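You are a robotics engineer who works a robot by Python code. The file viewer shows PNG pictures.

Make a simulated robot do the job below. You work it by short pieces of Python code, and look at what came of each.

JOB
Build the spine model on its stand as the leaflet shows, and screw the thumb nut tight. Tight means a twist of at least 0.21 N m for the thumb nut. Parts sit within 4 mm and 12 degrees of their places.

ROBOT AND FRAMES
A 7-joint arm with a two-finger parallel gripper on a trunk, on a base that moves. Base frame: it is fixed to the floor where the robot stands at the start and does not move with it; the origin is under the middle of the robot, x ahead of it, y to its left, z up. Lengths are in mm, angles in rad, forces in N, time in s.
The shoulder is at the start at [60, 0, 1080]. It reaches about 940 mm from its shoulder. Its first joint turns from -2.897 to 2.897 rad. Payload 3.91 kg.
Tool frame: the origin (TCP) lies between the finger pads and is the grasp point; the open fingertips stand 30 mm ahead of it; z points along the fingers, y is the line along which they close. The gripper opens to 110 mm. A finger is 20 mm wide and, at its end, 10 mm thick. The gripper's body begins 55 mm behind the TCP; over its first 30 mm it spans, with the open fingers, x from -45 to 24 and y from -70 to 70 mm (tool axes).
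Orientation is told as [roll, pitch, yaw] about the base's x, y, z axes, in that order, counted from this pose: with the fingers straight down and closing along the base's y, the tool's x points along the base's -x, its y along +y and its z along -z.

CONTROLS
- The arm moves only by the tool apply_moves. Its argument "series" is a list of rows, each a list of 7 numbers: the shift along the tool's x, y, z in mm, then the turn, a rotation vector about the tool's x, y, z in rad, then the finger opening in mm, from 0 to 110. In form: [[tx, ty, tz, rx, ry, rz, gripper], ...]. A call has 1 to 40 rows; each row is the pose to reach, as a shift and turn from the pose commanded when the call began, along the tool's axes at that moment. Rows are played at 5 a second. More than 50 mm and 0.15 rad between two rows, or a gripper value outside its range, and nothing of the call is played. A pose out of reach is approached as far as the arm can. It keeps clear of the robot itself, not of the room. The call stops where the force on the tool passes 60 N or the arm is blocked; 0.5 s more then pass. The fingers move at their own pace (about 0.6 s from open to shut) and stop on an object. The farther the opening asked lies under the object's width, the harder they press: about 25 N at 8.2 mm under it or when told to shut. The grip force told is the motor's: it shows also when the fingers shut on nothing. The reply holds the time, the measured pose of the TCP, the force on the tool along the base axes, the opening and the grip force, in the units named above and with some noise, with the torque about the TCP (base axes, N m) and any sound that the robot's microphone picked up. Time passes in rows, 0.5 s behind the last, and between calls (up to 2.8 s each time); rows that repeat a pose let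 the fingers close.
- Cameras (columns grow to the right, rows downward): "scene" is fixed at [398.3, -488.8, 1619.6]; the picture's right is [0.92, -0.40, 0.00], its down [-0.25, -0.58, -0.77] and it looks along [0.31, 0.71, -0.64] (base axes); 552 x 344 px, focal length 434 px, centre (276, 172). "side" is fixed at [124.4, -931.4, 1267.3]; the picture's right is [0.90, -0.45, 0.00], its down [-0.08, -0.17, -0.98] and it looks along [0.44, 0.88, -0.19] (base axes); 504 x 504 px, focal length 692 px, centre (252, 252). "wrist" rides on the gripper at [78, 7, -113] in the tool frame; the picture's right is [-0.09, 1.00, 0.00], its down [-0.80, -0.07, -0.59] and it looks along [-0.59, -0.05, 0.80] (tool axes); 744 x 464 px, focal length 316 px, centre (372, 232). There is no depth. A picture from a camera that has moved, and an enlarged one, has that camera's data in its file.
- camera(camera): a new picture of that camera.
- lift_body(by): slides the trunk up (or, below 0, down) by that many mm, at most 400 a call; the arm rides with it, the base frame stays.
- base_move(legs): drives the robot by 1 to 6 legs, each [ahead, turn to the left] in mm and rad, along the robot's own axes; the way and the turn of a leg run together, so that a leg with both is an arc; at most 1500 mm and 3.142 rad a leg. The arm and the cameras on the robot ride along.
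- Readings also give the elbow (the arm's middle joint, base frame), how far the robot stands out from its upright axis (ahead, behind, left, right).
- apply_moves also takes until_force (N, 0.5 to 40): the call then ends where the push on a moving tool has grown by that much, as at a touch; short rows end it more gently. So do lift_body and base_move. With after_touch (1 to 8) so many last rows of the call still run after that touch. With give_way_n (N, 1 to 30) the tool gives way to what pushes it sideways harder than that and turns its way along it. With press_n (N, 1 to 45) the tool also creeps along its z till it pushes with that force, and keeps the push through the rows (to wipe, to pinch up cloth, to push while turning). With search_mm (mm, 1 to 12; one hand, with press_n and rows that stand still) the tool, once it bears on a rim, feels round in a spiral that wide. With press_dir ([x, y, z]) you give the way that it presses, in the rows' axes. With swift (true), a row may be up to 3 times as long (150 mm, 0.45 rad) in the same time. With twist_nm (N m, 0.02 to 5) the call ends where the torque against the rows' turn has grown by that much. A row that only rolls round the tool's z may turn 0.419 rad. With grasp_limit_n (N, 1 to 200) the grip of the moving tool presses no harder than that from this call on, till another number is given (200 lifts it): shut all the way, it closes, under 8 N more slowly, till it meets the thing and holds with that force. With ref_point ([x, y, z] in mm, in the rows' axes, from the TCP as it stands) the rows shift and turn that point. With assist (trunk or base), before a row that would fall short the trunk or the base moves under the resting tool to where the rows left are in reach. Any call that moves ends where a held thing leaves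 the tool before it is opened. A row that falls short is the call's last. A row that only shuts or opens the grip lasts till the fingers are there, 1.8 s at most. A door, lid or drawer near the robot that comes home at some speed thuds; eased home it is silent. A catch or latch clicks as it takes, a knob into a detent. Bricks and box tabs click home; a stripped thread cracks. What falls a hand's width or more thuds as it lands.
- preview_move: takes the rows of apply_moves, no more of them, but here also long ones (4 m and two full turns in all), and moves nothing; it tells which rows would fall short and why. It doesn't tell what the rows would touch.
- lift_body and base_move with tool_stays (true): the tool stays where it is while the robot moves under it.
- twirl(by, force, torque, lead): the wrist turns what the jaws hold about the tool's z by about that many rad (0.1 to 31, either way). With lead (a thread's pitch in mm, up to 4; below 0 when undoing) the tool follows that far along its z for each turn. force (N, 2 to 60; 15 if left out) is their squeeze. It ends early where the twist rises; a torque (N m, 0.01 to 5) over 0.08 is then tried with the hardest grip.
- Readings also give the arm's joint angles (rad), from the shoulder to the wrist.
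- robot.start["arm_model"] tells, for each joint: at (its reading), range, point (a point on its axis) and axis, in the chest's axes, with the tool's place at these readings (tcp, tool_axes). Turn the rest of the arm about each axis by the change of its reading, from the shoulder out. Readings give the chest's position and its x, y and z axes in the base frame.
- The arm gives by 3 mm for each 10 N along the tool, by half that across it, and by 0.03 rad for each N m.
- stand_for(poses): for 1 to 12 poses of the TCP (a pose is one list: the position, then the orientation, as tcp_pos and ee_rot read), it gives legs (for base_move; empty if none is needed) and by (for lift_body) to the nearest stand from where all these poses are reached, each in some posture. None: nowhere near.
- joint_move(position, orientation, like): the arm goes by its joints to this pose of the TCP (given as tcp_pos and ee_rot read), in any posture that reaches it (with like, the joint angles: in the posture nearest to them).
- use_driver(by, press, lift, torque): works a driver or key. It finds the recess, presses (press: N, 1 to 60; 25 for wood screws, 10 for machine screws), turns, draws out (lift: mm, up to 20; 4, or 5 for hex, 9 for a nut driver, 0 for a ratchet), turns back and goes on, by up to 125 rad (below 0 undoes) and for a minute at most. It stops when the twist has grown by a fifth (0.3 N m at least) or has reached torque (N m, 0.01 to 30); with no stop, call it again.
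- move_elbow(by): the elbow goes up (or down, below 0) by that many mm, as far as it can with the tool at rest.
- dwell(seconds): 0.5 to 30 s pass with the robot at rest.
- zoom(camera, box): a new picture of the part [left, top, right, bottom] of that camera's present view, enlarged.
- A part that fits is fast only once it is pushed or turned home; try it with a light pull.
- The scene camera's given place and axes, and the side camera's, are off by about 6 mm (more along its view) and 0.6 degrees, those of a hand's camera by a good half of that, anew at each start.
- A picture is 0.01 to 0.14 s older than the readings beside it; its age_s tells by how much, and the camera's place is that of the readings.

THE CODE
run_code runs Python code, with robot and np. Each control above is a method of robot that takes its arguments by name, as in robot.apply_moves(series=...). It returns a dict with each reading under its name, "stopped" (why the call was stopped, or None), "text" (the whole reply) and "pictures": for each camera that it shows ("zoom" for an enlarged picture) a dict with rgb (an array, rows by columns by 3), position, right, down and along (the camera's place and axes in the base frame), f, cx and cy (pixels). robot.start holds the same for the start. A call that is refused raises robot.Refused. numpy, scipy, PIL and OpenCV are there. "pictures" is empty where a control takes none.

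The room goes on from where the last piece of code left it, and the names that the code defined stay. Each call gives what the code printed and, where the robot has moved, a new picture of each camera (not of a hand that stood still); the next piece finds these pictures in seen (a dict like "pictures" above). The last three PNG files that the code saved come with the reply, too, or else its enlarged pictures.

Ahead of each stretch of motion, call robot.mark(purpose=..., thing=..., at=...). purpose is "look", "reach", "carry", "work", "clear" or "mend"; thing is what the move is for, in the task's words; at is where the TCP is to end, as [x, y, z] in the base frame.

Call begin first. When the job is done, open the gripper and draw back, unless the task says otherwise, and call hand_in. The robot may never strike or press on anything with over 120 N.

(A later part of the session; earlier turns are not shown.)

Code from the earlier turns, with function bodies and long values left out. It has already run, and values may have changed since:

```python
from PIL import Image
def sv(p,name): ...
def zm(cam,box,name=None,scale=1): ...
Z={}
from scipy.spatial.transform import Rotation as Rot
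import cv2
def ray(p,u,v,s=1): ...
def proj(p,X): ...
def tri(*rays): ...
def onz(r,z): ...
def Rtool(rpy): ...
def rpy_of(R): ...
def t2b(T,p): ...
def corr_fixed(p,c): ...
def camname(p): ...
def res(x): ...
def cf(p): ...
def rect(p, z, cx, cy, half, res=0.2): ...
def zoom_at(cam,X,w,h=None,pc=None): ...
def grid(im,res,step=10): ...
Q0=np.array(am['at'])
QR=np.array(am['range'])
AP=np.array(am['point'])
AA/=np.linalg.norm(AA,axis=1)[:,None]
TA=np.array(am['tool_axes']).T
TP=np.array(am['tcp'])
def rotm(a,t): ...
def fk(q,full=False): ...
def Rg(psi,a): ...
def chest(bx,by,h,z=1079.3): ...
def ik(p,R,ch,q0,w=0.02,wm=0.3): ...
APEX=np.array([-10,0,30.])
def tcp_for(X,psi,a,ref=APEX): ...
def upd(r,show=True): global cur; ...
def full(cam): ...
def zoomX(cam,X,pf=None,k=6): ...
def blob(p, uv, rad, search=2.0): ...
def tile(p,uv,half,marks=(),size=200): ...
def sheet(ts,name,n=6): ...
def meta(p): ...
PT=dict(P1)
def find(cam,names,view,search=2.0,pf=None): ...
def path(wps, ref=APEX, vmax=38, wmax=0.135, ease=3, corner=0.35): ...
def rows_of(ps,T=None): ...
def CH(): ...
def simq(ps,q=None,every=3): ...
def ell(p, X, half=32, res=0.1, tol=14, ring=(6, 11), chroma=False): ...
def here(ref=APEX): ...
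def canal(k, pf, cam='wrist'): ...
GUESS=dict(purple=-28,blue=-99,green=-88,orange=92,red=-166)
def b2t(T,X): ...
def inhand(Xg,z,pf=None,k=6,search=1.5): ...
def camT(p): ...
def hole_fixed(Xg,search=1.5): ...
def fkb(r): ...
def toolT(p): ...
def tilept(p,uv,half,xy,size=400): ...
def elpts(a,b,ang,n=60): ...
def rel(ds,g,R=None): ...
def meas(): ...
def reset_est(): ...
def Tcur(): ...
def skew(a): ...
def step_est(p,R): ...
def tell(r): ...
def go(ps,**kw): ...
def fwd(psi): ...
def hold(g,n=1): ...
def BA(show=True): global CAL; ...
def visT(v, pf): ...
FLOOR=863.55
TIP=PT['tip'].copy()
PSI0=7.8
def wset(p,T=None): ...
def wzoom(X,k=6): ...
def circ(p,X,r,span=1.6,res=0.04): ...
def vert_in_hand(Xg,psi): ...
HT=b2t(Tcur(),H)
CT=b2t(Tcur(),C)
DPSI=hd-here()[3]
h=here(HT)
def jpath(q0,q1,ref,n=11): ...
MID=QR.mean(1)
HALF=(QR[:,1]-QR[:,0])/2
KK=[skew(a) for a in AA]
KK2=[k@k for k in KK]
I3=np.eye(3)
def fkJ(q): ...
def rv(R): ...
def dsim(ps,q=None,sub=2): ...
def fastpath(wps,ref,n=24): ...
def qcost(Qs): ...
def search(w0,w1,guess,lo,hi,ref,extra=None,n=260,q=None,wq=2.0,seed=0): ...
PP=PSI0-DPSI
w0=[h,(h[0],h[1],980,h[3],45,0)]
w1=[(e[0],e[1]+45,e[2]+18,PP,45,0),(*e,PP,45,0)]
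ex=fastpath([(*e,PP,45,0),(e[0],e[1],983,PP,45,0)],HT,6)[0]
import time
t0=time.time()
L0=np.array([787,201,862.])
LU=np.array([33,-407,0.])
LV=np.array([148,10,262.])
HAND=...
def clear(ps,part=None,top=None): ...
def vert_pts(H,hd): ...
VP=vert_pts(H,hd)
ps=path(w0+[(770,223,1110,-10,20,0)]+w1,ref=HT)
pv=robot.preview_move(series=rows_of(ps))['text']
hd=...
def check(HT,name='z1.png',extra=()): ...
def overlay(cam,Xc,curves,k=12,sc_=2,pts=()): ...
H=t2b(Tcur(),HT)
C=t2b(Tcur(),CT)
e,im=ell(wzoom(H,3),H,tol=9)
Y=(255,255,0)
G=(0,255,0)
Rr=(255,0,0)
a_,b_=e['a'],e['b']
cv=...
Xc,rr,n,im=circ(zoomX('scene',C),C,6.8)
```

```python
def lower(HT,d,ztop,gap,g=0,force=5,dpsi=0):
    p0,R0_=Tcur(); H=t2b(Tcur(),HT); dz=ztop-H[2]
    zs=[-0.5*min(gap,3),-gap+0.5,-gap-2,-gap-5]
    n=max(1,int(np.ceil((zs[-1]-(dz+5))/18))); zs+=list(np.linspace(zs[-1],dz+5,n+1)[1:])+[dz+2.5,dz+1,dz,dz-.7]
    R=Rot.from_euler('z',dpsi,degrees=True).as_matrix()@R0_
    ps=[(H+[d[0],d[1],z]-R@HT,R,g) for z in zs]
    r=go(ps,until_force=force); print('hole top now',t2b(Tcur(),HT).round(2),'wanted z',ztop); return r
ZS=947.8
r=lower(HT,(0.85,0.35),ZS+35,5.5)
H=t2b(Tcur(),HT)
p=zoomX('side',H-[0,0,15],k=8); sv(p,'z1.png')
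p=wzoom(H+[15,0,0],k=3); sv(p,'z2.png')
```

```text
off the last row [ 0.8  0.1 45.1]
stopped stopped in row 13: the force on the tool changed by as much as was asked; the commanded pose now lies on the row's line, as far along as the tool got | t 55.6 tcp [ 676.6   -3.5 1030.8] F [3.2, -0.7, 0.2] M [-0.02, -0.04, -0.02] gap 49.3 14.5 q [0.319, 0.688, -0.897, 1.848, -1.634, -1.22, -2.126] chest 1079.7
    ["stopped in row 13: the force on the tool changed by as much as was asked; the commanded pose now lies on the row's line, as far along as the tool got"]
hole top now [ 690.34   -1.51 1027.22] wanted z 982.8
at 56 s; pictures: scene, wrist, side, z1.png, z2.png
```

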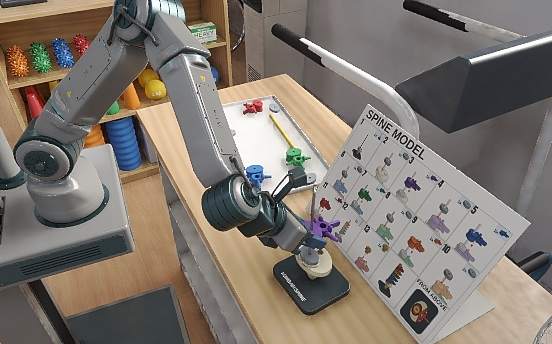

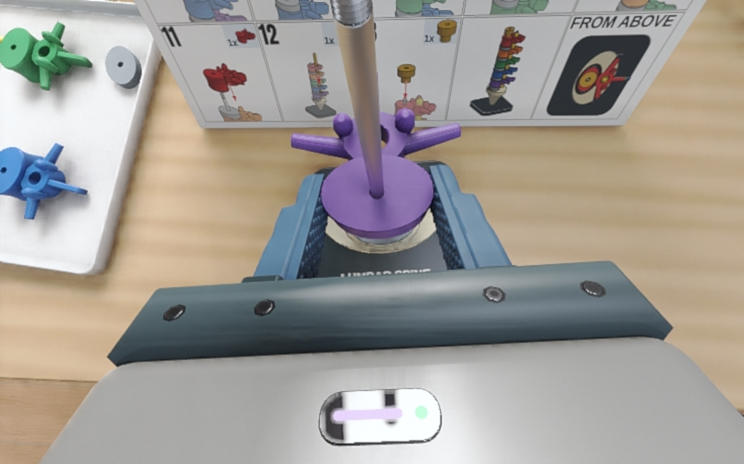

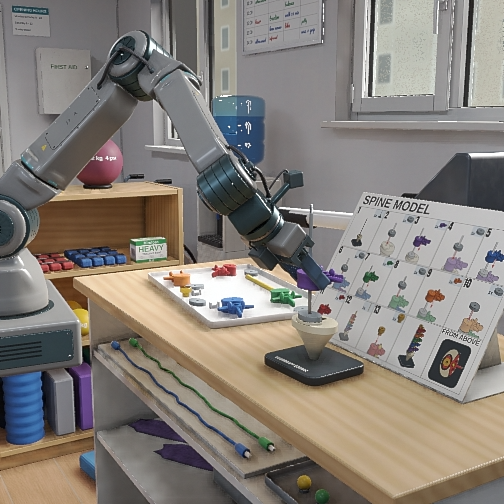

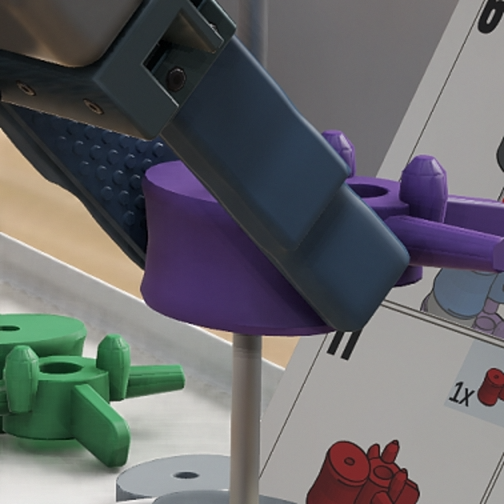

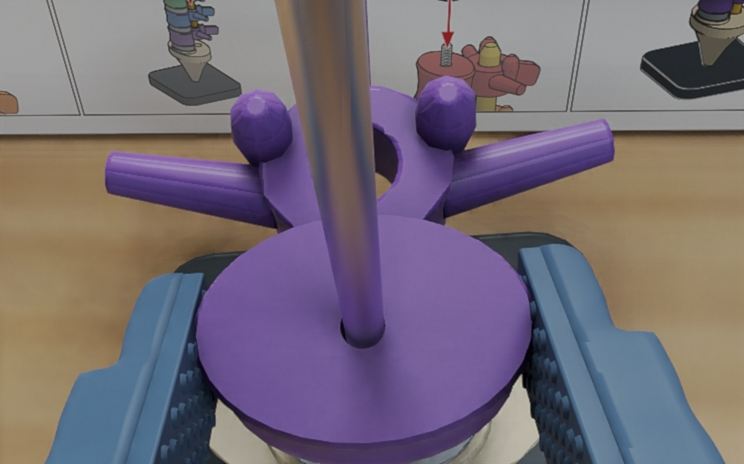

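```python
H=t2b(Tcur(),HT); C=t2b(Tcur(),CT)
print('cam',t2b(toolT(full('wrist')),HT).round(1),'fk',t2b(fkb(cur),HT).round(1),'reading',t2b((np.array(cur['tcp_pos']),Rtool(cur['ee_rot'])),HT).round(1),here())
def tipcheck():
    ts=[]
    for cam in('scene','side'):
        p=zoomX(cam,TIP,k=6); uv=proj(cf(p),TIP); ts.append(tile(p,uv,25,[(uv,(255,255,0))],400))
    p=zoomX('scene',PT['sacr_hole'],k=6); uv=proj(cf(p),PT['sacr_hole']); ts.append(tile(p,uv,35,[(uv,(255,255,0))],400))
    return ts
sheet(tipcheck(),'z1.png',3)
cv=[(H+elpts(a_,b_,PSI0+90,120),Y),(H+elpts(a_,b_,PSI0+90,120)-[0,0,26],G),(C+elpts(6.8,6.8,0,40),Y),(np.array([[TIP[0],TIP[1],z] for z in range(960,1002,2)]),Rr)]
Image.fromarray(overlay('side',H-[0,0,20],cv)).save('z2.png')
Image.fromarray(overlay('wrist',H,[(H+elpts(3.36,3.36,0,30),Y),(np.array([[TIP[0],TIP[1],z] for z in np.arange(H[2],H[2]+60,2)]),Rr)],k=8,sc_=1.5)).save('z3.png')
```

```text
cam [ 690.2   -1.4 1027.4] fk [ 690.6   -1.2 1026.4] reading [ 690.2   -2.1 1028.1] [ 690.56939132   -1.37553245 1002.50742469    8.7181256    45.04468236   49.3       ]
side px per mm 14.8
wrist px per mm 26.9
at 56 s; pictures: z1.png, z2.png, z3.png
```

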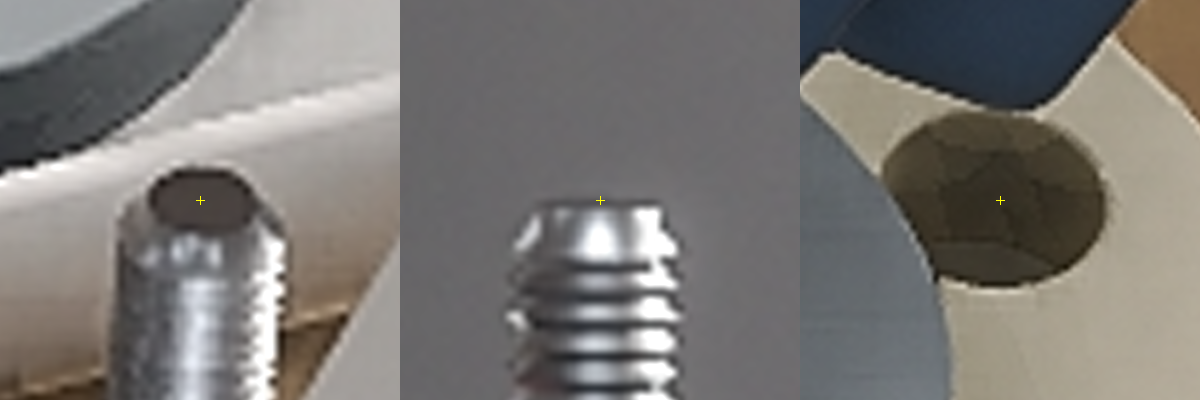

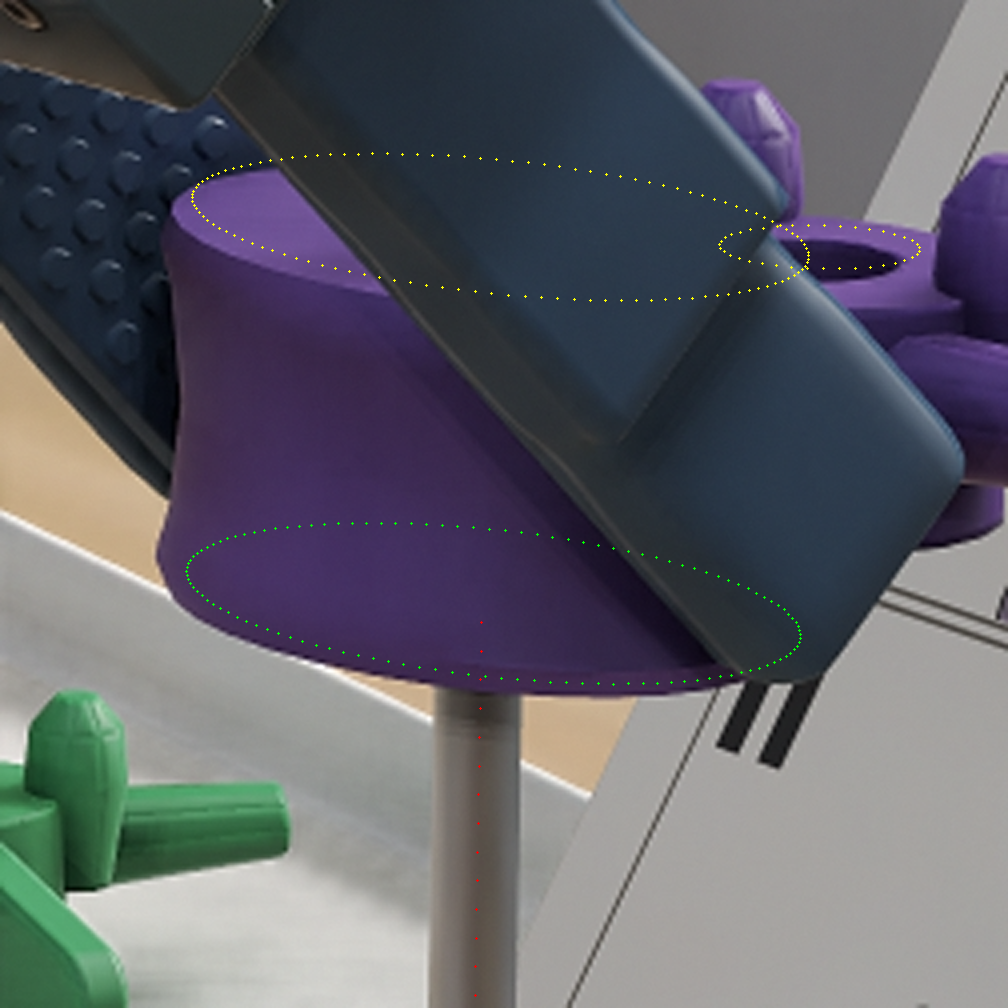

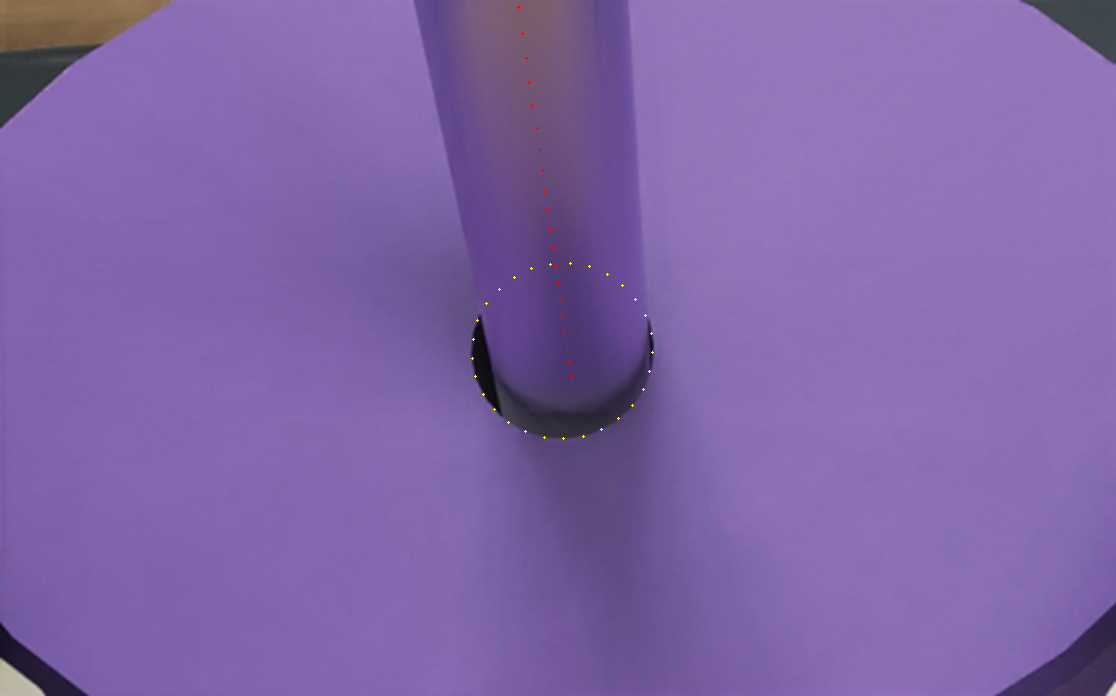

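```python
dz=982.8-1026.4
r=go(rel([[0.8,-0.25,z] for z in(-4,-20,dz+5,dz+2.5,dz+1,dz,dz-.7)],0),until_force=6)
H=t2b(Tcur(),HT); print(H,here())
p=zoomX('side',H-[0,0,15],k=8); sv(p,'z1.png')
H_,C_,hd_,ts=vert_in_hand(H,PSI0)
p=wzoom(H+[15,0,0],k=3); sv(p,'z2.png')
C=t2b(Tcur(),CT)
Image.fromarray(overlay('scene',H+[15,0,-10],[(np.array([*PT['sacr_hole'][:2],977.8])+elpts(6.8,6.8,0,40),Y)],k=8)).save('z3.png')
```

```text
err [-1.2  0.4 -0.2] [ 0.6  0.9 -0.1] chi 3.6
stopped None | t 58.2 tcp [676.7  -3.5 986.4] F [0.1, 0.0, 0.8] M [0.0, -0.02, -0.01] gap 49.3 14.4 q [0.356, 0.759, -0.843, 1.871, -1.559, -1.203, -2.218] chest 1079.7
[690.43442431  -1.53853296 982.80909839] [690.65462153  -1.3956477  958.095296     8.71625765  45.01707078  49.3       ]
hole [690.53  -1.57 982.81] 3.41 56 canal [718.72   2.46 977.81] 7.22 17 dist 28.48 heading 8.13 less hand -0.58
scene px per mm 8.2
at 58 s; pictures: scene, wrist, side, z1.png, z2.png, z3.png
```

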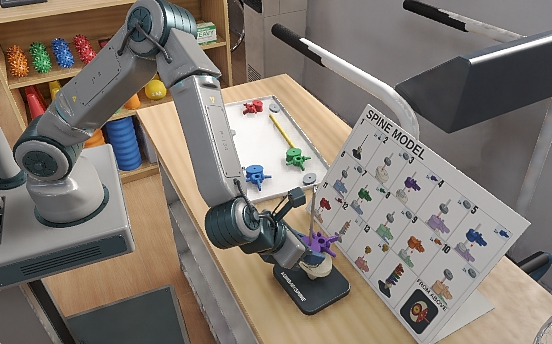

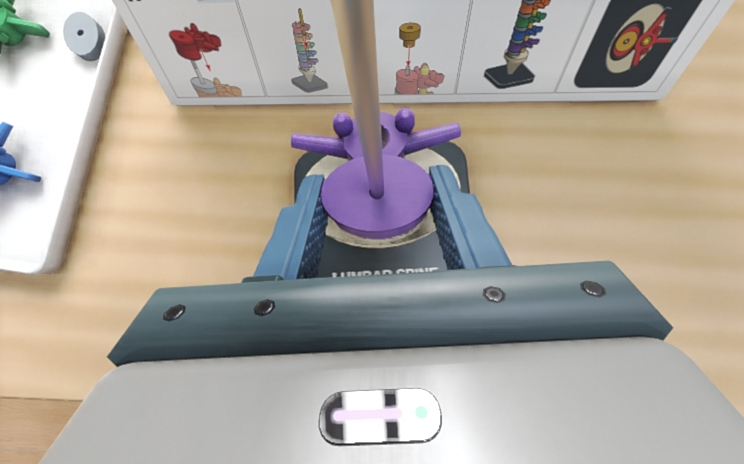

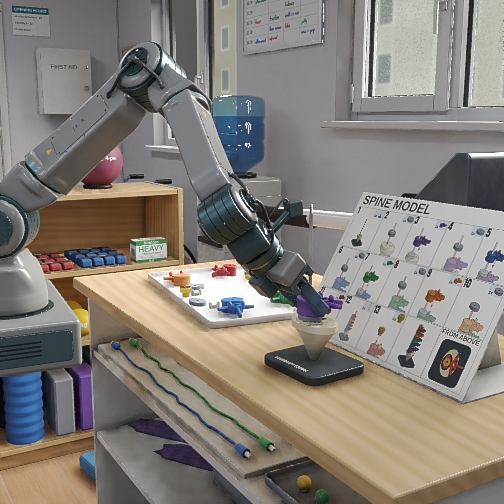

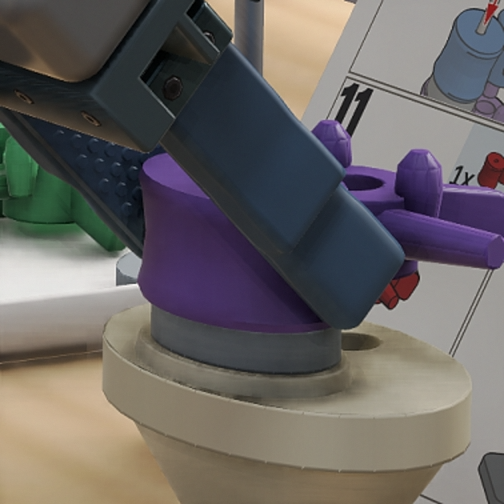

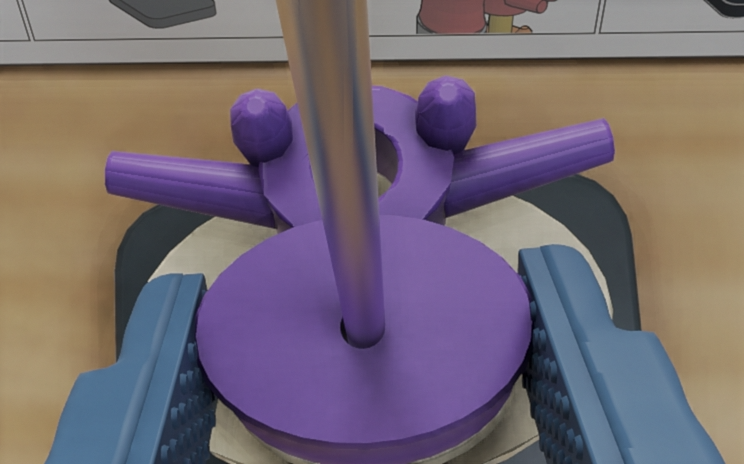

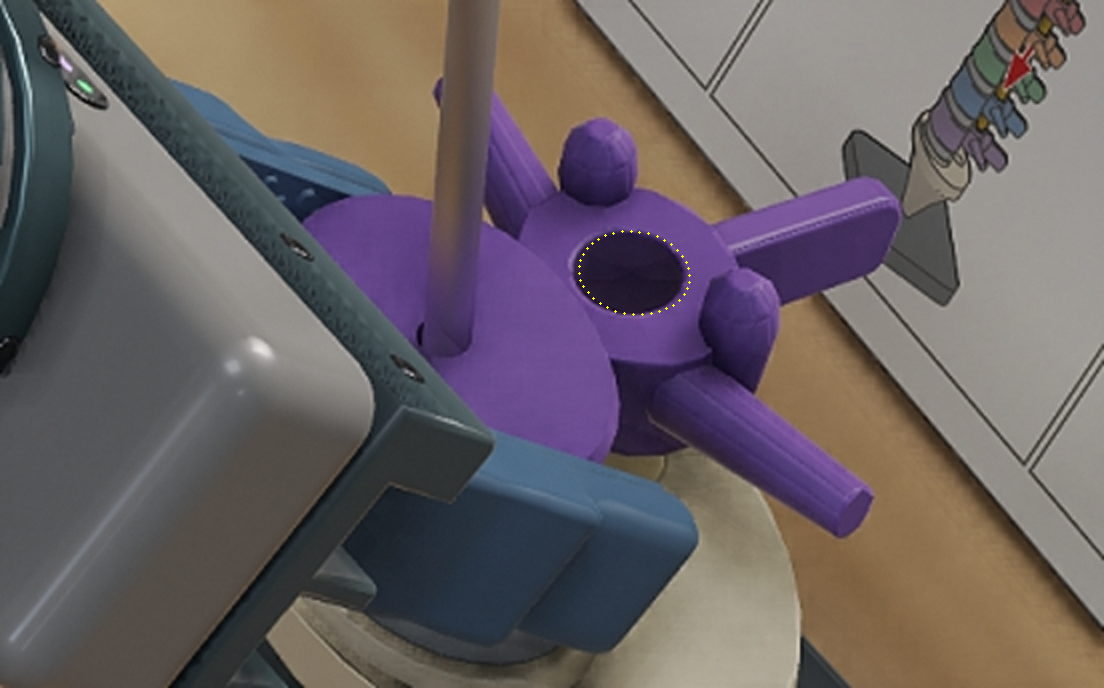

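```python
def topview(p,z,cx,cy,half,res,marks=()):
    im=rect(cf(p),z,cx,cy,half,res).copy(); n=im.shape[0]
    for v in range(int(np.ceil((cx-half)/20))*20,int(cx+half),20):
        r_=int(n/2-(v-cx)/res); im[min(r_,n-1),::5]=0; cv2.putText(im,str(v),(2,r_),0,.4,(255,0,0),1)
    for v in range(int(np.ceil((cy-half)/20))*20,int(cy+half),20):
        c_=int(n/2-(v-cy)/res); im[::5,min(c_,n-1)]=0; cv2.putText(im,str(v),(c_,12),0,.4,(255,0,0),1)
    return im
ims=[topview(Z['b'],FLOOR+14,690,460,90,0.3),topview(Z['c'],FLOOR+14,850,320,90,0.3)]
sheet(ims,'z1.png',2)
print('cradle tops',tri(ray(cf(Z['b']),392,384,2),ray(cf(Z['d']),604,688,2)),tri(ray(cf(Z['b']),468,368,2),ray(cf(Z['d']),698,679,2)))
h=here(); h[5]=62; b=(*(h[:3]-fwd(h[3])*55+[0,0,50]),h[3],43,60)
for k,psi in(('dD',15.5),('dC',2),('dA',85.7),('dE',-61)):
    X=PT[k]; w1=[(X[0],X[1],915,psi,33,54)]; ex=fastpath([w1[0],(X[0],X[1],865,psi,33,54)],APEX,3)[0]
    print(k); search([h,b],w1,((X[0]+b[0])/2,(X[1]+b[1])/2,1020,(psi+h[3])/2,33),(620,100,980,-70,15),(790,560,1100,90,55),APEX,ex,n=150)
```

```text
cradle tops (array([687.14331223, 409.82358837, 876.59426621]), [np.float64(0.053819087284465376), np.float64(0.053819087284658264)]) (array([705.20519444, 408.49125843, 876.46899295]), [np.float64(0.019953941660850207), np.float64(0.019953941661008022)])
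dD
via [ 733.  246. 1004.   56.   55.] cost 23.7 end q [-0.69  0.33 -0.61  2.53 -0.83 -0.36 -2.41] least margin [2.18 1.33 1.67 0.04 1.08 0.64 0.54]
dC
via [ 790.  100. 1075.  -28.   52.] cost 3.4 end q [-0.36  0.81  0.22  1.48 -0.92  0.48 -1.98] least margin [2.26 1.25 1.58 0.41 1.23 0.78 0.8 ]
dA
via [720. 305. 992.  68.  55.] cost 3.04 end q [-0.6   0.58 -0.49  2.03 -1.93 -0.9  -2.29] least margin [2.26 1.34 1.67 0.45 0.94 0.62 0.45]
dE
via [ 790.  100. 1049.  -17.   51.] cost 1.79 end q [-0.15  0.67 -0.15  1.76 -0.81  0.59 -1.4 ] least margin [2.49 1.33 1.61 0.46 1.22 0.78 0.79]
at 58 s; pictures: z1.png
```

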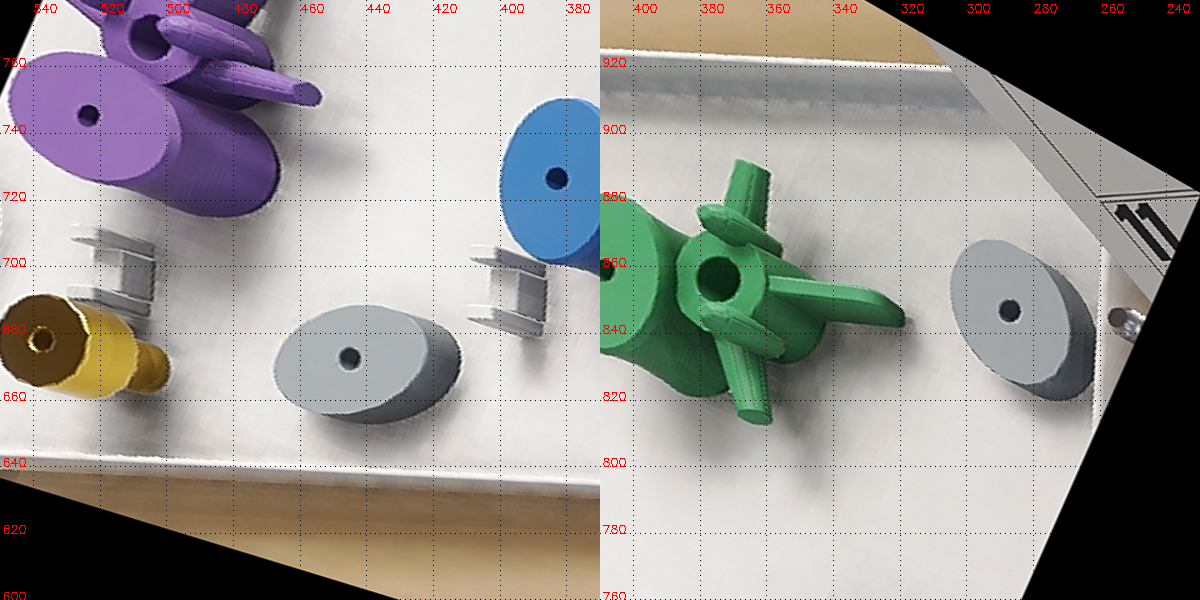

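```python
X=PT['dA']; PS=85.7; A=33
Xa=X-1.5*fwd(PS)
w1=[(Xa[0],Xa[1],910,PS,A,54)]; ex=fastpath([w1[0],(Xa[0],Xa[1],865,PS,A,54)],APEX,3)[0]
b=(*(h[:3]-fwd(h[3])*70+[0,0,50]),h[3],45,62)
via=search([h,b],w1,(700,305,1000,55,45),(620,200,980,0,25),(720,560,1060,90,48),APEX,ex,n=200)
ps=path([h,b,via]+w1); Qs=dsim(ps); print(len(ps),Qs[-1].round(2)); clear(ps)
pv=robot.preview_move(series=rows_of(ps))['text']; print(pv)
def fingers_vs_rod(ps):
    for p,R,g in ps[:8]:
        t=(np.array([TIP[0],TIP[1],p[2]])-p); f=R[:,2].copy(); f[2]=0; f/=np.linalg.norm(f)
        ap=p+R@APEX; d=np.array([TIP[0],TIP[1],ap[2]])-ap
        print('rod ahead',round(d@f,1),'side',round(d@R[:,1],1),'apex z',round(ap[2],1),'open',round(g,1))
fingers_vs_rod(ps)
```

```text
via [712. 321. 980.  72.  48.] cost 3.06 end q [-0.6   0.59 -0.5   2.03 -1.91 -0.9  -2.31] least margin [2.27 1.34 1.67 0.45 0.92 0.65 0.46]
20 [-0.6   0.6  -0.5   2.03 -1.91 -0.9  -2.31]
rod [ 16.  14.  17.  15.  44.  59.  75.  83. 101. 116. 126. 147. 176. 211. 249. 286. 325. 362. 391. 409.]
leaflet min 115.0 lowest [965. 972. 986. 994. 996. 995. 992. 988. 983. 977. 971. 965. 958. 951. 943. 935. 926. 918. 913. 910.]
every row is in reach
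rod ahead 8.5 side 0.3 apex z 965.1 open 62.0
rod ahead 27.7 side 3.0 apex z 979.4 open 61.9
rod ahead 31.3 side 38.3 apex z 992.2 open 61.1
rod ahead 10.0 side 75.8 apex z 995.4 open 60.2
rod ahead -22.7 side 106.5 apex z 996.3 open 59.3
rod ahead -64.0 side 127.8 apex z 995.2 open 58.4
rod ahead -110.1 side 139.0 apex z 992.1 open 57.6
rod ahead -156.0 side 144.4 apex z 987.7 open 56.9
at 58 s; pictures: scene, wrist, side
```

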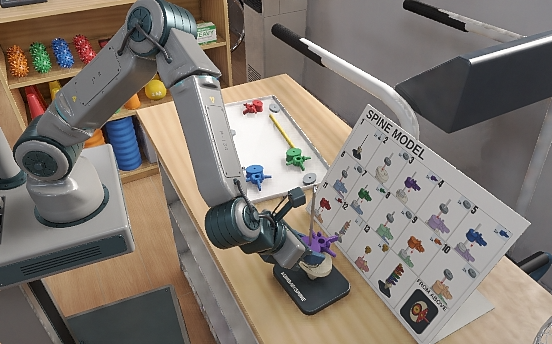

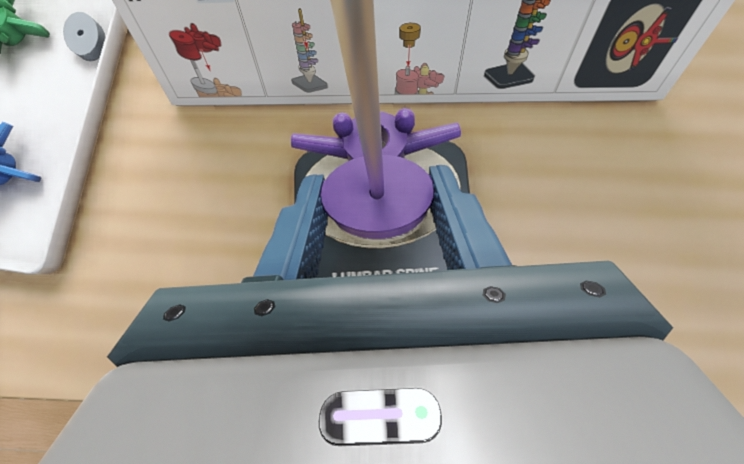

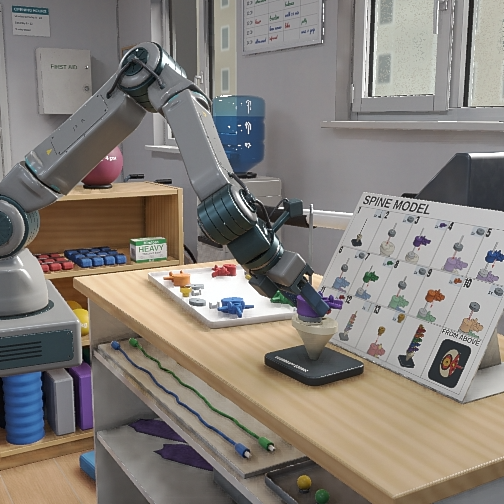

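```python
def retreat(h,side=1,up=45):
    f=fwd(h[3]); l=fwd(h[3]+90)*side
    return [tuple(h),(*(h[:3]-f*50+[0,0,up*.7]),h[3],h[4],h[5]),(*(h[:3]-f*72+l*40+[0,0,up]),h[3],h[4],h[5])]
ps=path(retreat(h)+[(700,321,985,68,48,56)]+w1); Qs=dsim(ps); print(len(ps),Qs[-1].round(2),(HALF-np.abs(Qs-MID)).min(0).round(2)); fingers_vs_rod(ps)
pv=robot.preview_move(series=rows_of(ps))['text']; print(pv)
assert pv.startswith('every')
robot.mark(purpose='clear',thing='purple vertebra',at=list(map(float,ps[3][0])))
r=go(hold(62,1))
robot.mark(purpose='reach',thing='second disc',at=list(map(float,tcp_for((Xa[0],Xa[1],865),PS,A)[0])))
r=go(ps)
def look_disc(k):
    X=PT[k]; H,r1,n1,i1=circ(wzoom(X),X,3.45,span=2.4); print(k,'seen',H.round(2),'map',X.round(2),round(r1,2),n1)
    e,im=ell(wzoom(H,3.5),H,tol=12); print(e)
    return H,e,[i1,cv2.resize(im,(300,300))]
H,e,ts=look_disc('dA'); sheet(ts,'z1.png',2)
Xs=np.array([*PT['sacr_hole'][:2],977.8]); Xc,rr,n,im=circ(zoomX('scene',Xs),Xs,6.9); print('purple canal - sacrum hole',(Xc-Xs).round(2))
p=zoomX('side',np.array([*TIP[:2],975]),k=6); sv(p,'z2.png')
```

```text
20 [-0.6   0.59 -0.5   2.03 -1.91 -0.9  -2.31] [2.27 1.32 1.64 0.39 0.94 0.71 0.46]
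rod ahead 9.3 side 0.3 apex z 964.8 open 62.0
rod ahead 30.4 side 2.1 apex z 978.1 open 62.0
rod ahead 58.6 side 18.7 apex z 995.7 open 62.0
rod ahead 46.6 side 61.1 apex z 997.8 open 61.4
rod ahead 18.7 side 99.9 apex z 997.4 open 60.7
rod ahead -18.9 side 131.5 apex z 996.4 open 60.0
rod ahead -65.2 side 153.4 apex z 994.8 open 59.3
rod ahead -116.6 side 164.4 apex z 992.0 open 58.5
every row is in reach
  err [-0.4  0.3 -0.2] [0.4 0.2 0.4] chi 0.9
stopped None | t 58.8 tcp [676.5  -3.4 986.3] F [-0.3, 1.0, -0.4] M [0.02, -0.03, 0.0] gap 62.0 0.1 q [0.356, 0.759, -0.843, 1.871, -1.559, -1.203, -2.218] chest 1079.7
    ['mean force: [0.06, -0.06, 0.05]']
  err [-0.5  0.8  1.2] [-1.4 -2.8 -0.2] chi 2.9
stopped None | t 63.3 tcp [720.1 576.7 941.5] F [-0.2, -0.1, 1.0] M [0.01, -0.01, 0.02] gap 55.2 0.2 q [-0.597, 0.592, -0.494, 2.032, -1.913, -0.892, -2.306] chest 1080.8
dA seen [721.16 585.78 872.56] map [721.18 585.56 872.56] 3.47 65
{'c': array([720.99, 585.73]), 'a': np.float64(23.17), 'b': np.float64(16.05), 'ang': np.float64(-1.9), 'inl': 92}
purple canal - sacrum hole [-0.56  0.66  0.  ]
at 63 s; pictures: scene, wrist, side, z1.png, z2.png
```

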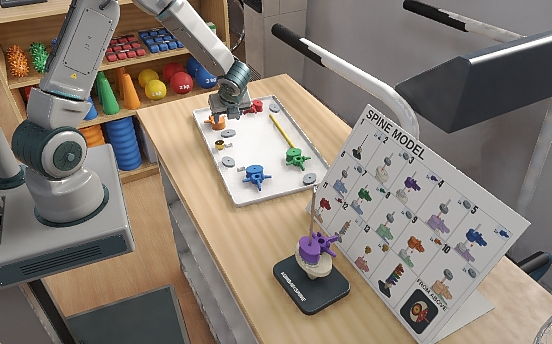

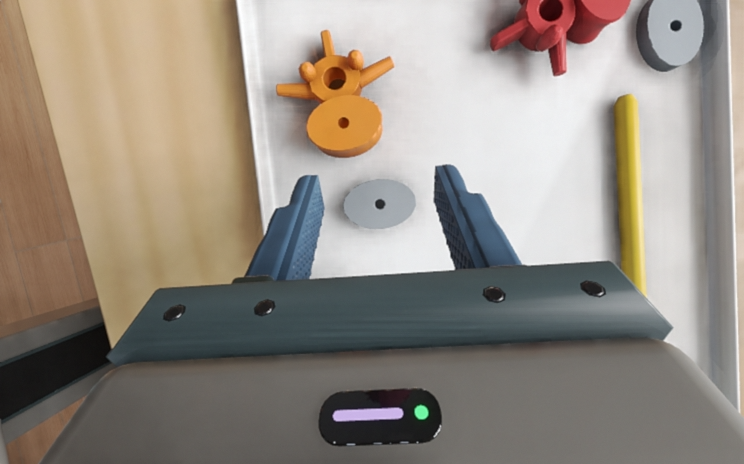

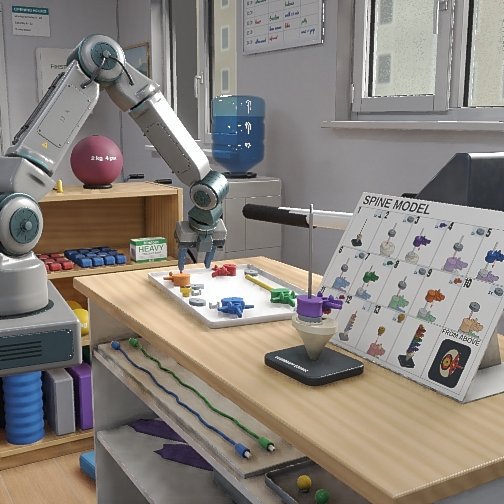

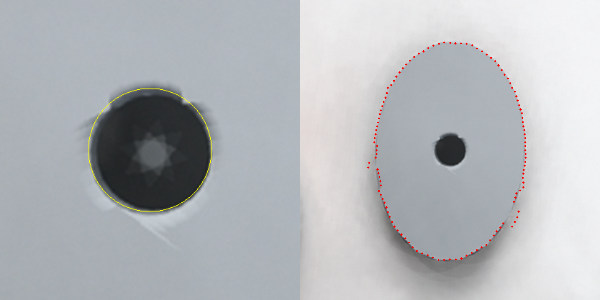

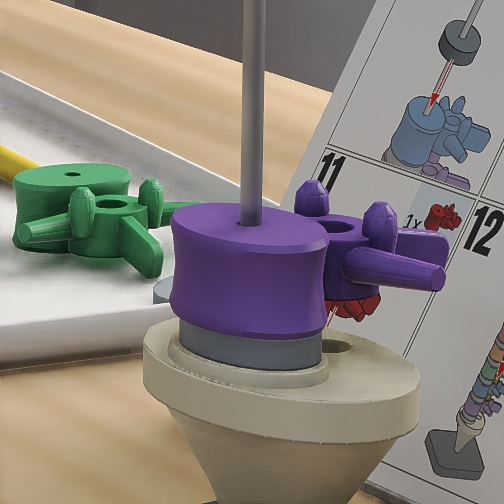

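```python
Ho,Co,hdo,ts=vert_in_hand(PT['orange'],95); GUESS['orange']=hdo
def pick(X,PS,A,g,ahead=1.5,dz=1.2,f=15):
    h=here(); h[5]=g; Xa=np.asarray(X)-ahead*fwd(PS)
    ps=path([h,(Xa[0],Xa[1],max(FLOOR+25,(h[2]+FLOOR)/2+8),PS,A,g),(Xa[0],Xa[1],FLOOR+dz,PS,A,g)],vmax=20)
    r=go(ps,until_force=4)
    if r['stopped']: return False
    r=go(hold(0),grasp_limit_n=f); return True
ok=pick(H,88.1,33,54)
if ok:
    H,r1,n1,i1=circ(wzoom(H),H,3.45,span=2); HT=b2t(Tcur(),H); print(H,HT,r1,n1)
    im=rect(cf(wzoom(H,3.5)),H[2],H[0],H[1],32,0.1).copy()
    for q in elpts(23.2,16,-1.9,80): cv2.circle(im,(int(320-q[1]/.1),int(320-q[0]/.1)),1,(255,0,0),-1)
    Image.fromarray(im).save('z1.png')
    h=here(HT); h[5]=0; PP=PSI0; e=TIP+[0,0,9+4]
    w0=[h,(h[0],h[1],950,h[3],A,0)]; w1=[(e[0],e[1]+45,e[2]+20,PP,A,0),(*e,PP,A,0)]
    ex=fastpath([(*e,PP,A,0),(e[0],e[1],992,PP,A,0)],HT,6)[0]
    via=search(w0,w1,(720,250,1130,40,33),(660,120,1080,-10,20),(770,420,1200,80,45),HT,ex)
```

```text
hole [707.21 635.28 889.58] 3.36 91 canal [705.22 663.28 884.58] 6.8 57 dist 28.07 heading 94.06 less hand 8.36
  err [ 1.3 -0.1 -0. ] [ 2.3  3.3 -2.9] chi 14.8
stopped None | t 65.6 tcp [721.5 576.3 895.3] F [-0.2, 0.6, 0.5] M [0.01, -0.01, 0.0] gap 55.2 0.0 q [-0.543, 0.7, -0.436, 2.012, -1.841, -0.88, -2.431] chest 1080.8
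  err [ 0.8  0.1 -0.1] [ 1.1  1.3 -1.3] chi 4.5
stopped None | t 66.4 tcp [721.9 576.3 895.3] F [0.6, 0.5, 0.1] M [-0.02, 0.01, -0.01] gap 45.8 13.5 q [-0.543, 0.7, -0.436, 2.011, -1.841, -0.88, -2.431] chest 1080.8
    ['mean force: [0.17, -0.33, 0.31]']
[722.50668489 585.6227556  872.56092943] [-4.62329615  0.35827163 24.1533194 ] 3.474112400409829 57
via [ 738.  143. 1149.  -10.   20.] cost 4.74 end q [ 0.21  0.51 -0.99  1.56 -2.1  -1.27 -1.6 ] least margin [2.24 1.42 1.39 0.44 0.45 0.73 0.64]
at 66 s; pictures: scene, wrist, side, z1.png
```

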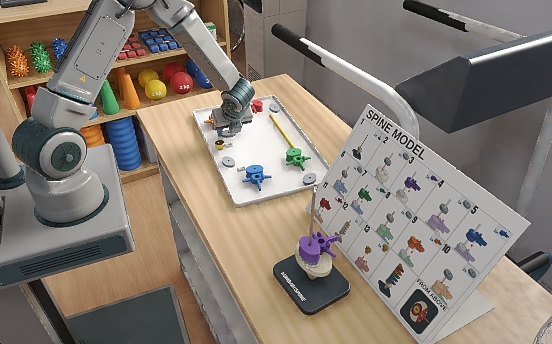

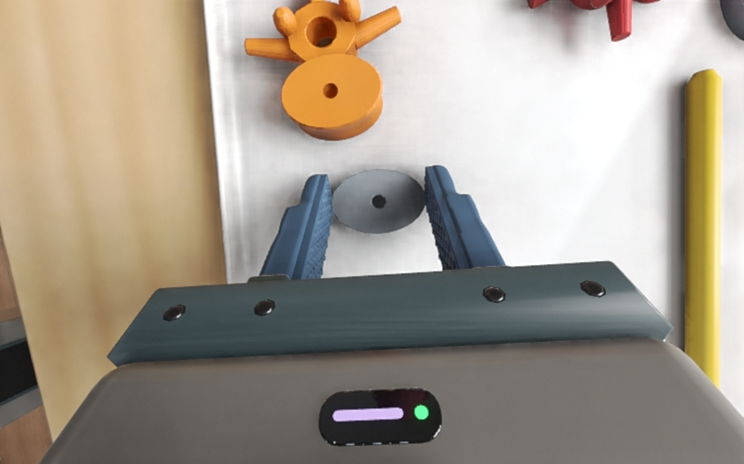

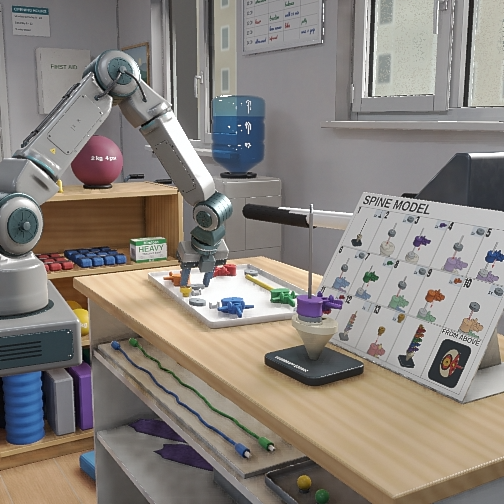

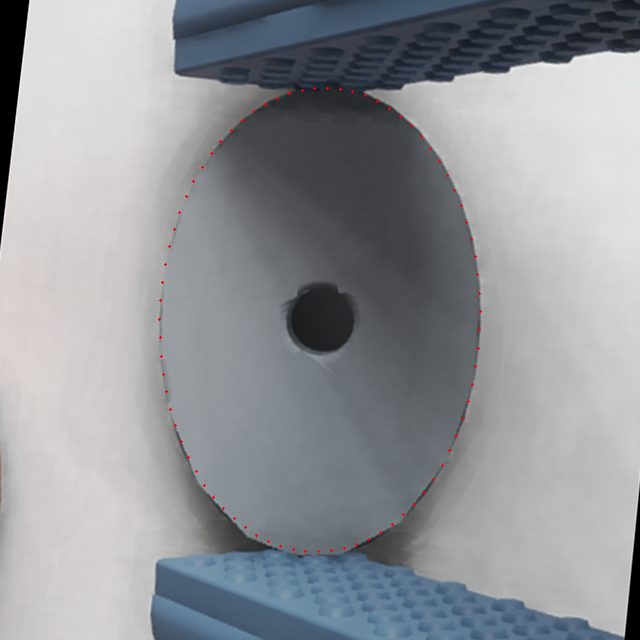

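```python
def show_plan(ps,ex=None):
    Qs=dsim(ps); s=f'{len(ps)} rows, end {Qs[-1].round(2)} margin {(HALF-np.abs(Qs-MID)).min(0).round(2)}'
    if ex: Q2=dsim(ex,Qs[-1]); s+=f' then {Q2[-1].round(2)}'
    print(s); return Qs
for v in [(735,230,1130,25,25,0),(735,200,1140,10,25,0),(735,230,1130,35,33,0)]:
    show_plan(path(w0+[v]+w1,ref=HT),ex)
def disc_pts(H,ang): return b2t(Tcur(),H+elpts(23.3,16,ang,13)-[0,0,9])
ps=path(w0+[(735,200,1140,10,25,0)]+w1,ref=HT); DP=np.vstack([disc_pts(H,-1.9),b2t(Tcur(),H-[0,0,9])]); clear(ps,DP)
pv=robot.preview_move(series=rows_of(ps))['text']; print(pv); assert pv.startswith('every')
robot.mark(purpose='carry',thing='second disc',at=list(map(float,tcp_for((TIP[0],TIP[1],991.8),PP,A,HT)[0])))
r=go(ps)
def through(HT,thick,name='z1.png'):
    H=t2b(Tcur(),HT); p=wzoom(H,12); pc=cf(p); S=1.5
    im=cv2.resize(np.asarray(p['rgb']).astype(np.uint8),None,fx=S,fy=S,interpolation=cv2.INTER_CUBIC)
    for X,col in[(H+elpts(3.4,3.4,0,36),Y),(H-[0,0,thick]+elpts(3.4,3.4,0,36),G),(np.array([H[0],H[1],TIP[2]])+elpts(1.9,1.9,0,24),Rr)]:
        for q in proj(pc,X)*S: cv2.circle(im,(int(q[0]),int(q[1])),1,col,-1)
    c=(proj(pc,H)*S).astype(int); im=im[c[1]-250:c[1]+250,c[0]-250:c[0]+250]
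    global _thr; _thr=(pc,S,c-250,H)
    print('hole',H.round(2),'to tip by the map',(TIP-H).round(2),'aim pixel',(proj(pc,[H[0],H[1],TIP[2]])*S-c+250).round(0))
    Image.fromarray(cv2.resize(im,(1000,1000),interpolation=cv2.INTER_CUBIC)).save(name)
def tip_from(u,v):
    pc,S,o,H=_thr; X=onz(ray(pc,(u/2+o[0])/S,(v/2+o[1])/S),TIP[2]); print('shift',(X-H)[:2].round(2)); return (X-H)[:2]
through(HT,9); check(HT,'z2.png')
```

```text
21 rows, end [ 0.19  0.53 -1.03  1.56 -2.08 -1.29 -1.61] margin [2.29 1.39 1.47 0.48 0.51 0.72 0.6 ] then [ 0.27  0.7  -0.88  1.78 -1.84 -1.09 -1.93]
21 rows, end [ 0.2   0.52 -1.02  1.56 -2.09 -1.28 -1.61] margin [2.29 1.39 1.44 0.45 0.49 0.72 0.6 ] then [ 0.28  0.69 -0.87  1.78 -1.85 -1.08 -1.93]
21 rows, end [ 0.19  0.53 -1.04  1.56 -2.08 -1.3  -1.61] margin [2.3  1.39 1.49 0.48 0.62 0.71 0.6 ] then [ 0.27  0.7  -0.89  1.78 -1.83 -1.1  -1.94]
rod [415. 411. 392. 369. 349. 329. 312. 291. 261. 232. 207. 182. 155. 131. 111.  92.  57.  26.  16.  11.   4.]
leaflet min 143.0 lowest [ 876.  888.  914.  940.  962.  983. 1002. 1020. 1037. 1053. 1068. 1083. 1097. 1111. 1125. 1137. 1146. 1151. 1151. 1145. 1141.]
every row is in reach
  err [-0.1 -1.8 -0.9] [ 2.2  0.5 -0.3] chi 4.1
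stopped None | t 71.2 tcp [ 680.    -4.2 1171.8] F [0.0, -0.5, 0.4] M [-0.01, -0.05, -0.03] gap 45.8 13.6 q [0.208, 0.52, -1.012, 1.56, -2.093, -1.288, -1.604] chest 1080.4
hole [ 689.25   -3.3  1149.06] to tip by the map [  0.12   1.36 -12.21] aim pixel [260. 264.]
hole by estimate [ 689.25   -3.3  1149.06] to tip [  0.12   1.36 -12.21]
at 71 s; pictures: scene, wrist, side, z1.png, z2.png
```

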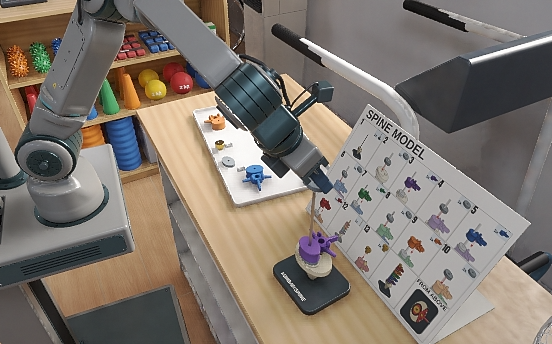

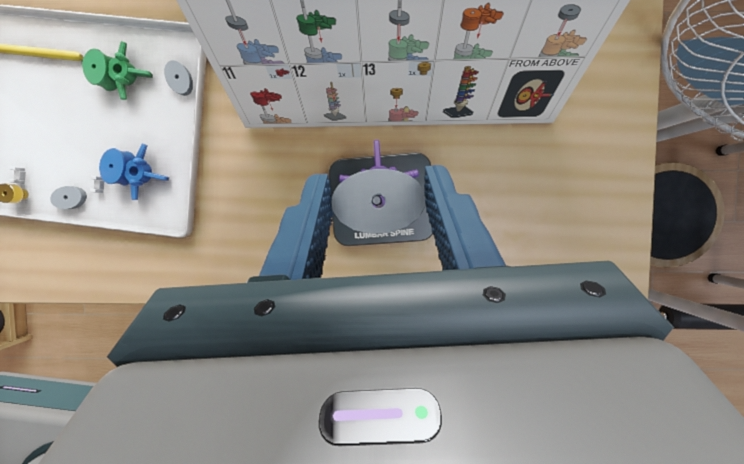

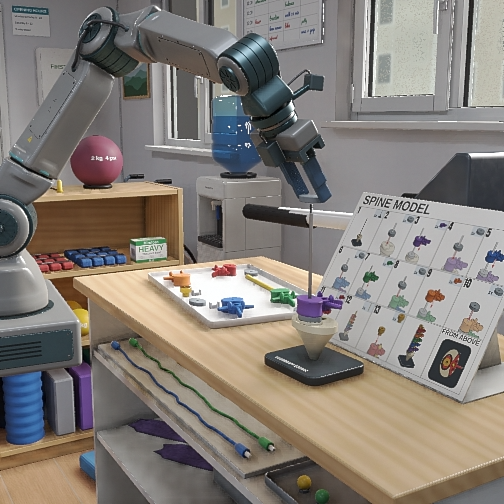

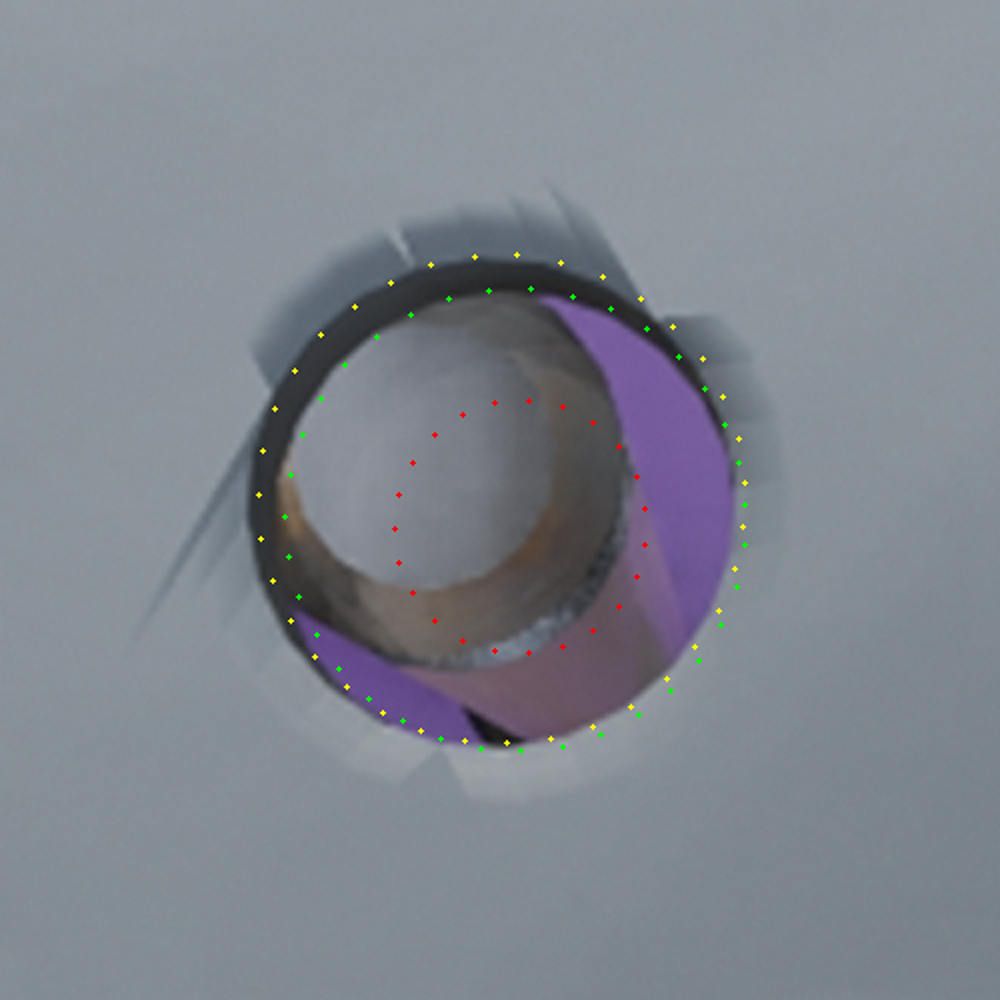

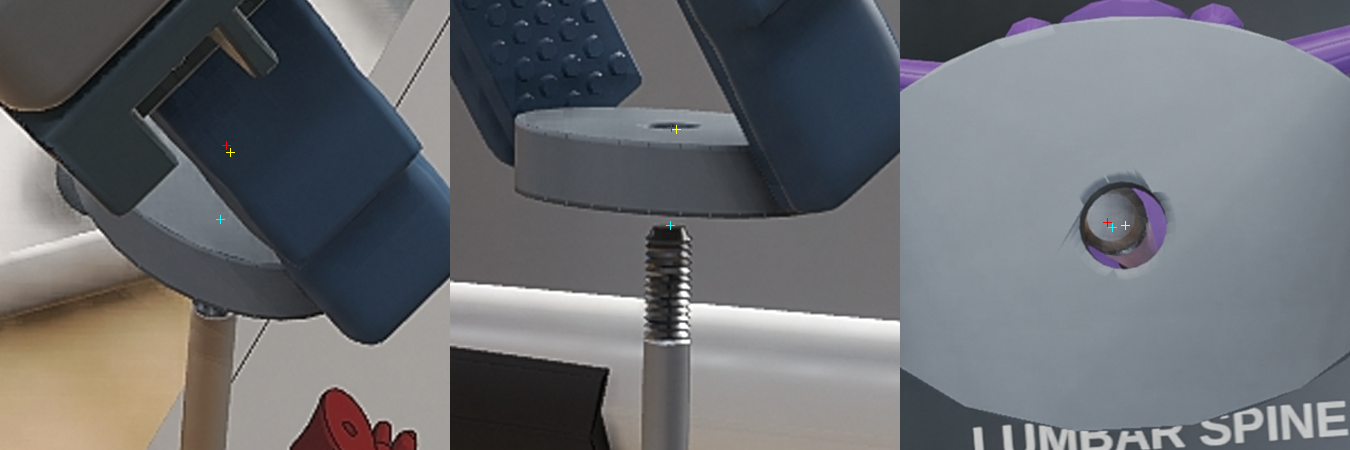

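```python
d=tip_from(431,454)
r=lower(HT,d,ZS+44,3.2,force=6)
H=t2b(Tcur(),HT)
p=zoomX('side',H-[0,0,5],k=6); sv(p,'z1.png')
p=zoomX('side',TIP,k=4); sv(p,'z2.png')
```

```text
shift [1.02 1.42]
  err [ 0.2  0.4 -0.3] [-0.7  0.5 -1.5] chi 1.9
stopped None | t 78.7 tcp [ 681.2   -2.6 1013.7] F [0.8, -1.9, 1.5] M [-0.04, 0.02, 0.0] gap 45.8 14.0 q [0.283, 0.686, -0.867, 1.784, -1.852, -1.079, -1.927] chest 1079.8
hole top now [690.4   -1.66 990.9 ] wanted z 991.8
at 79 s; pictures: scene, wrist, side, z1.png, z2.png
```

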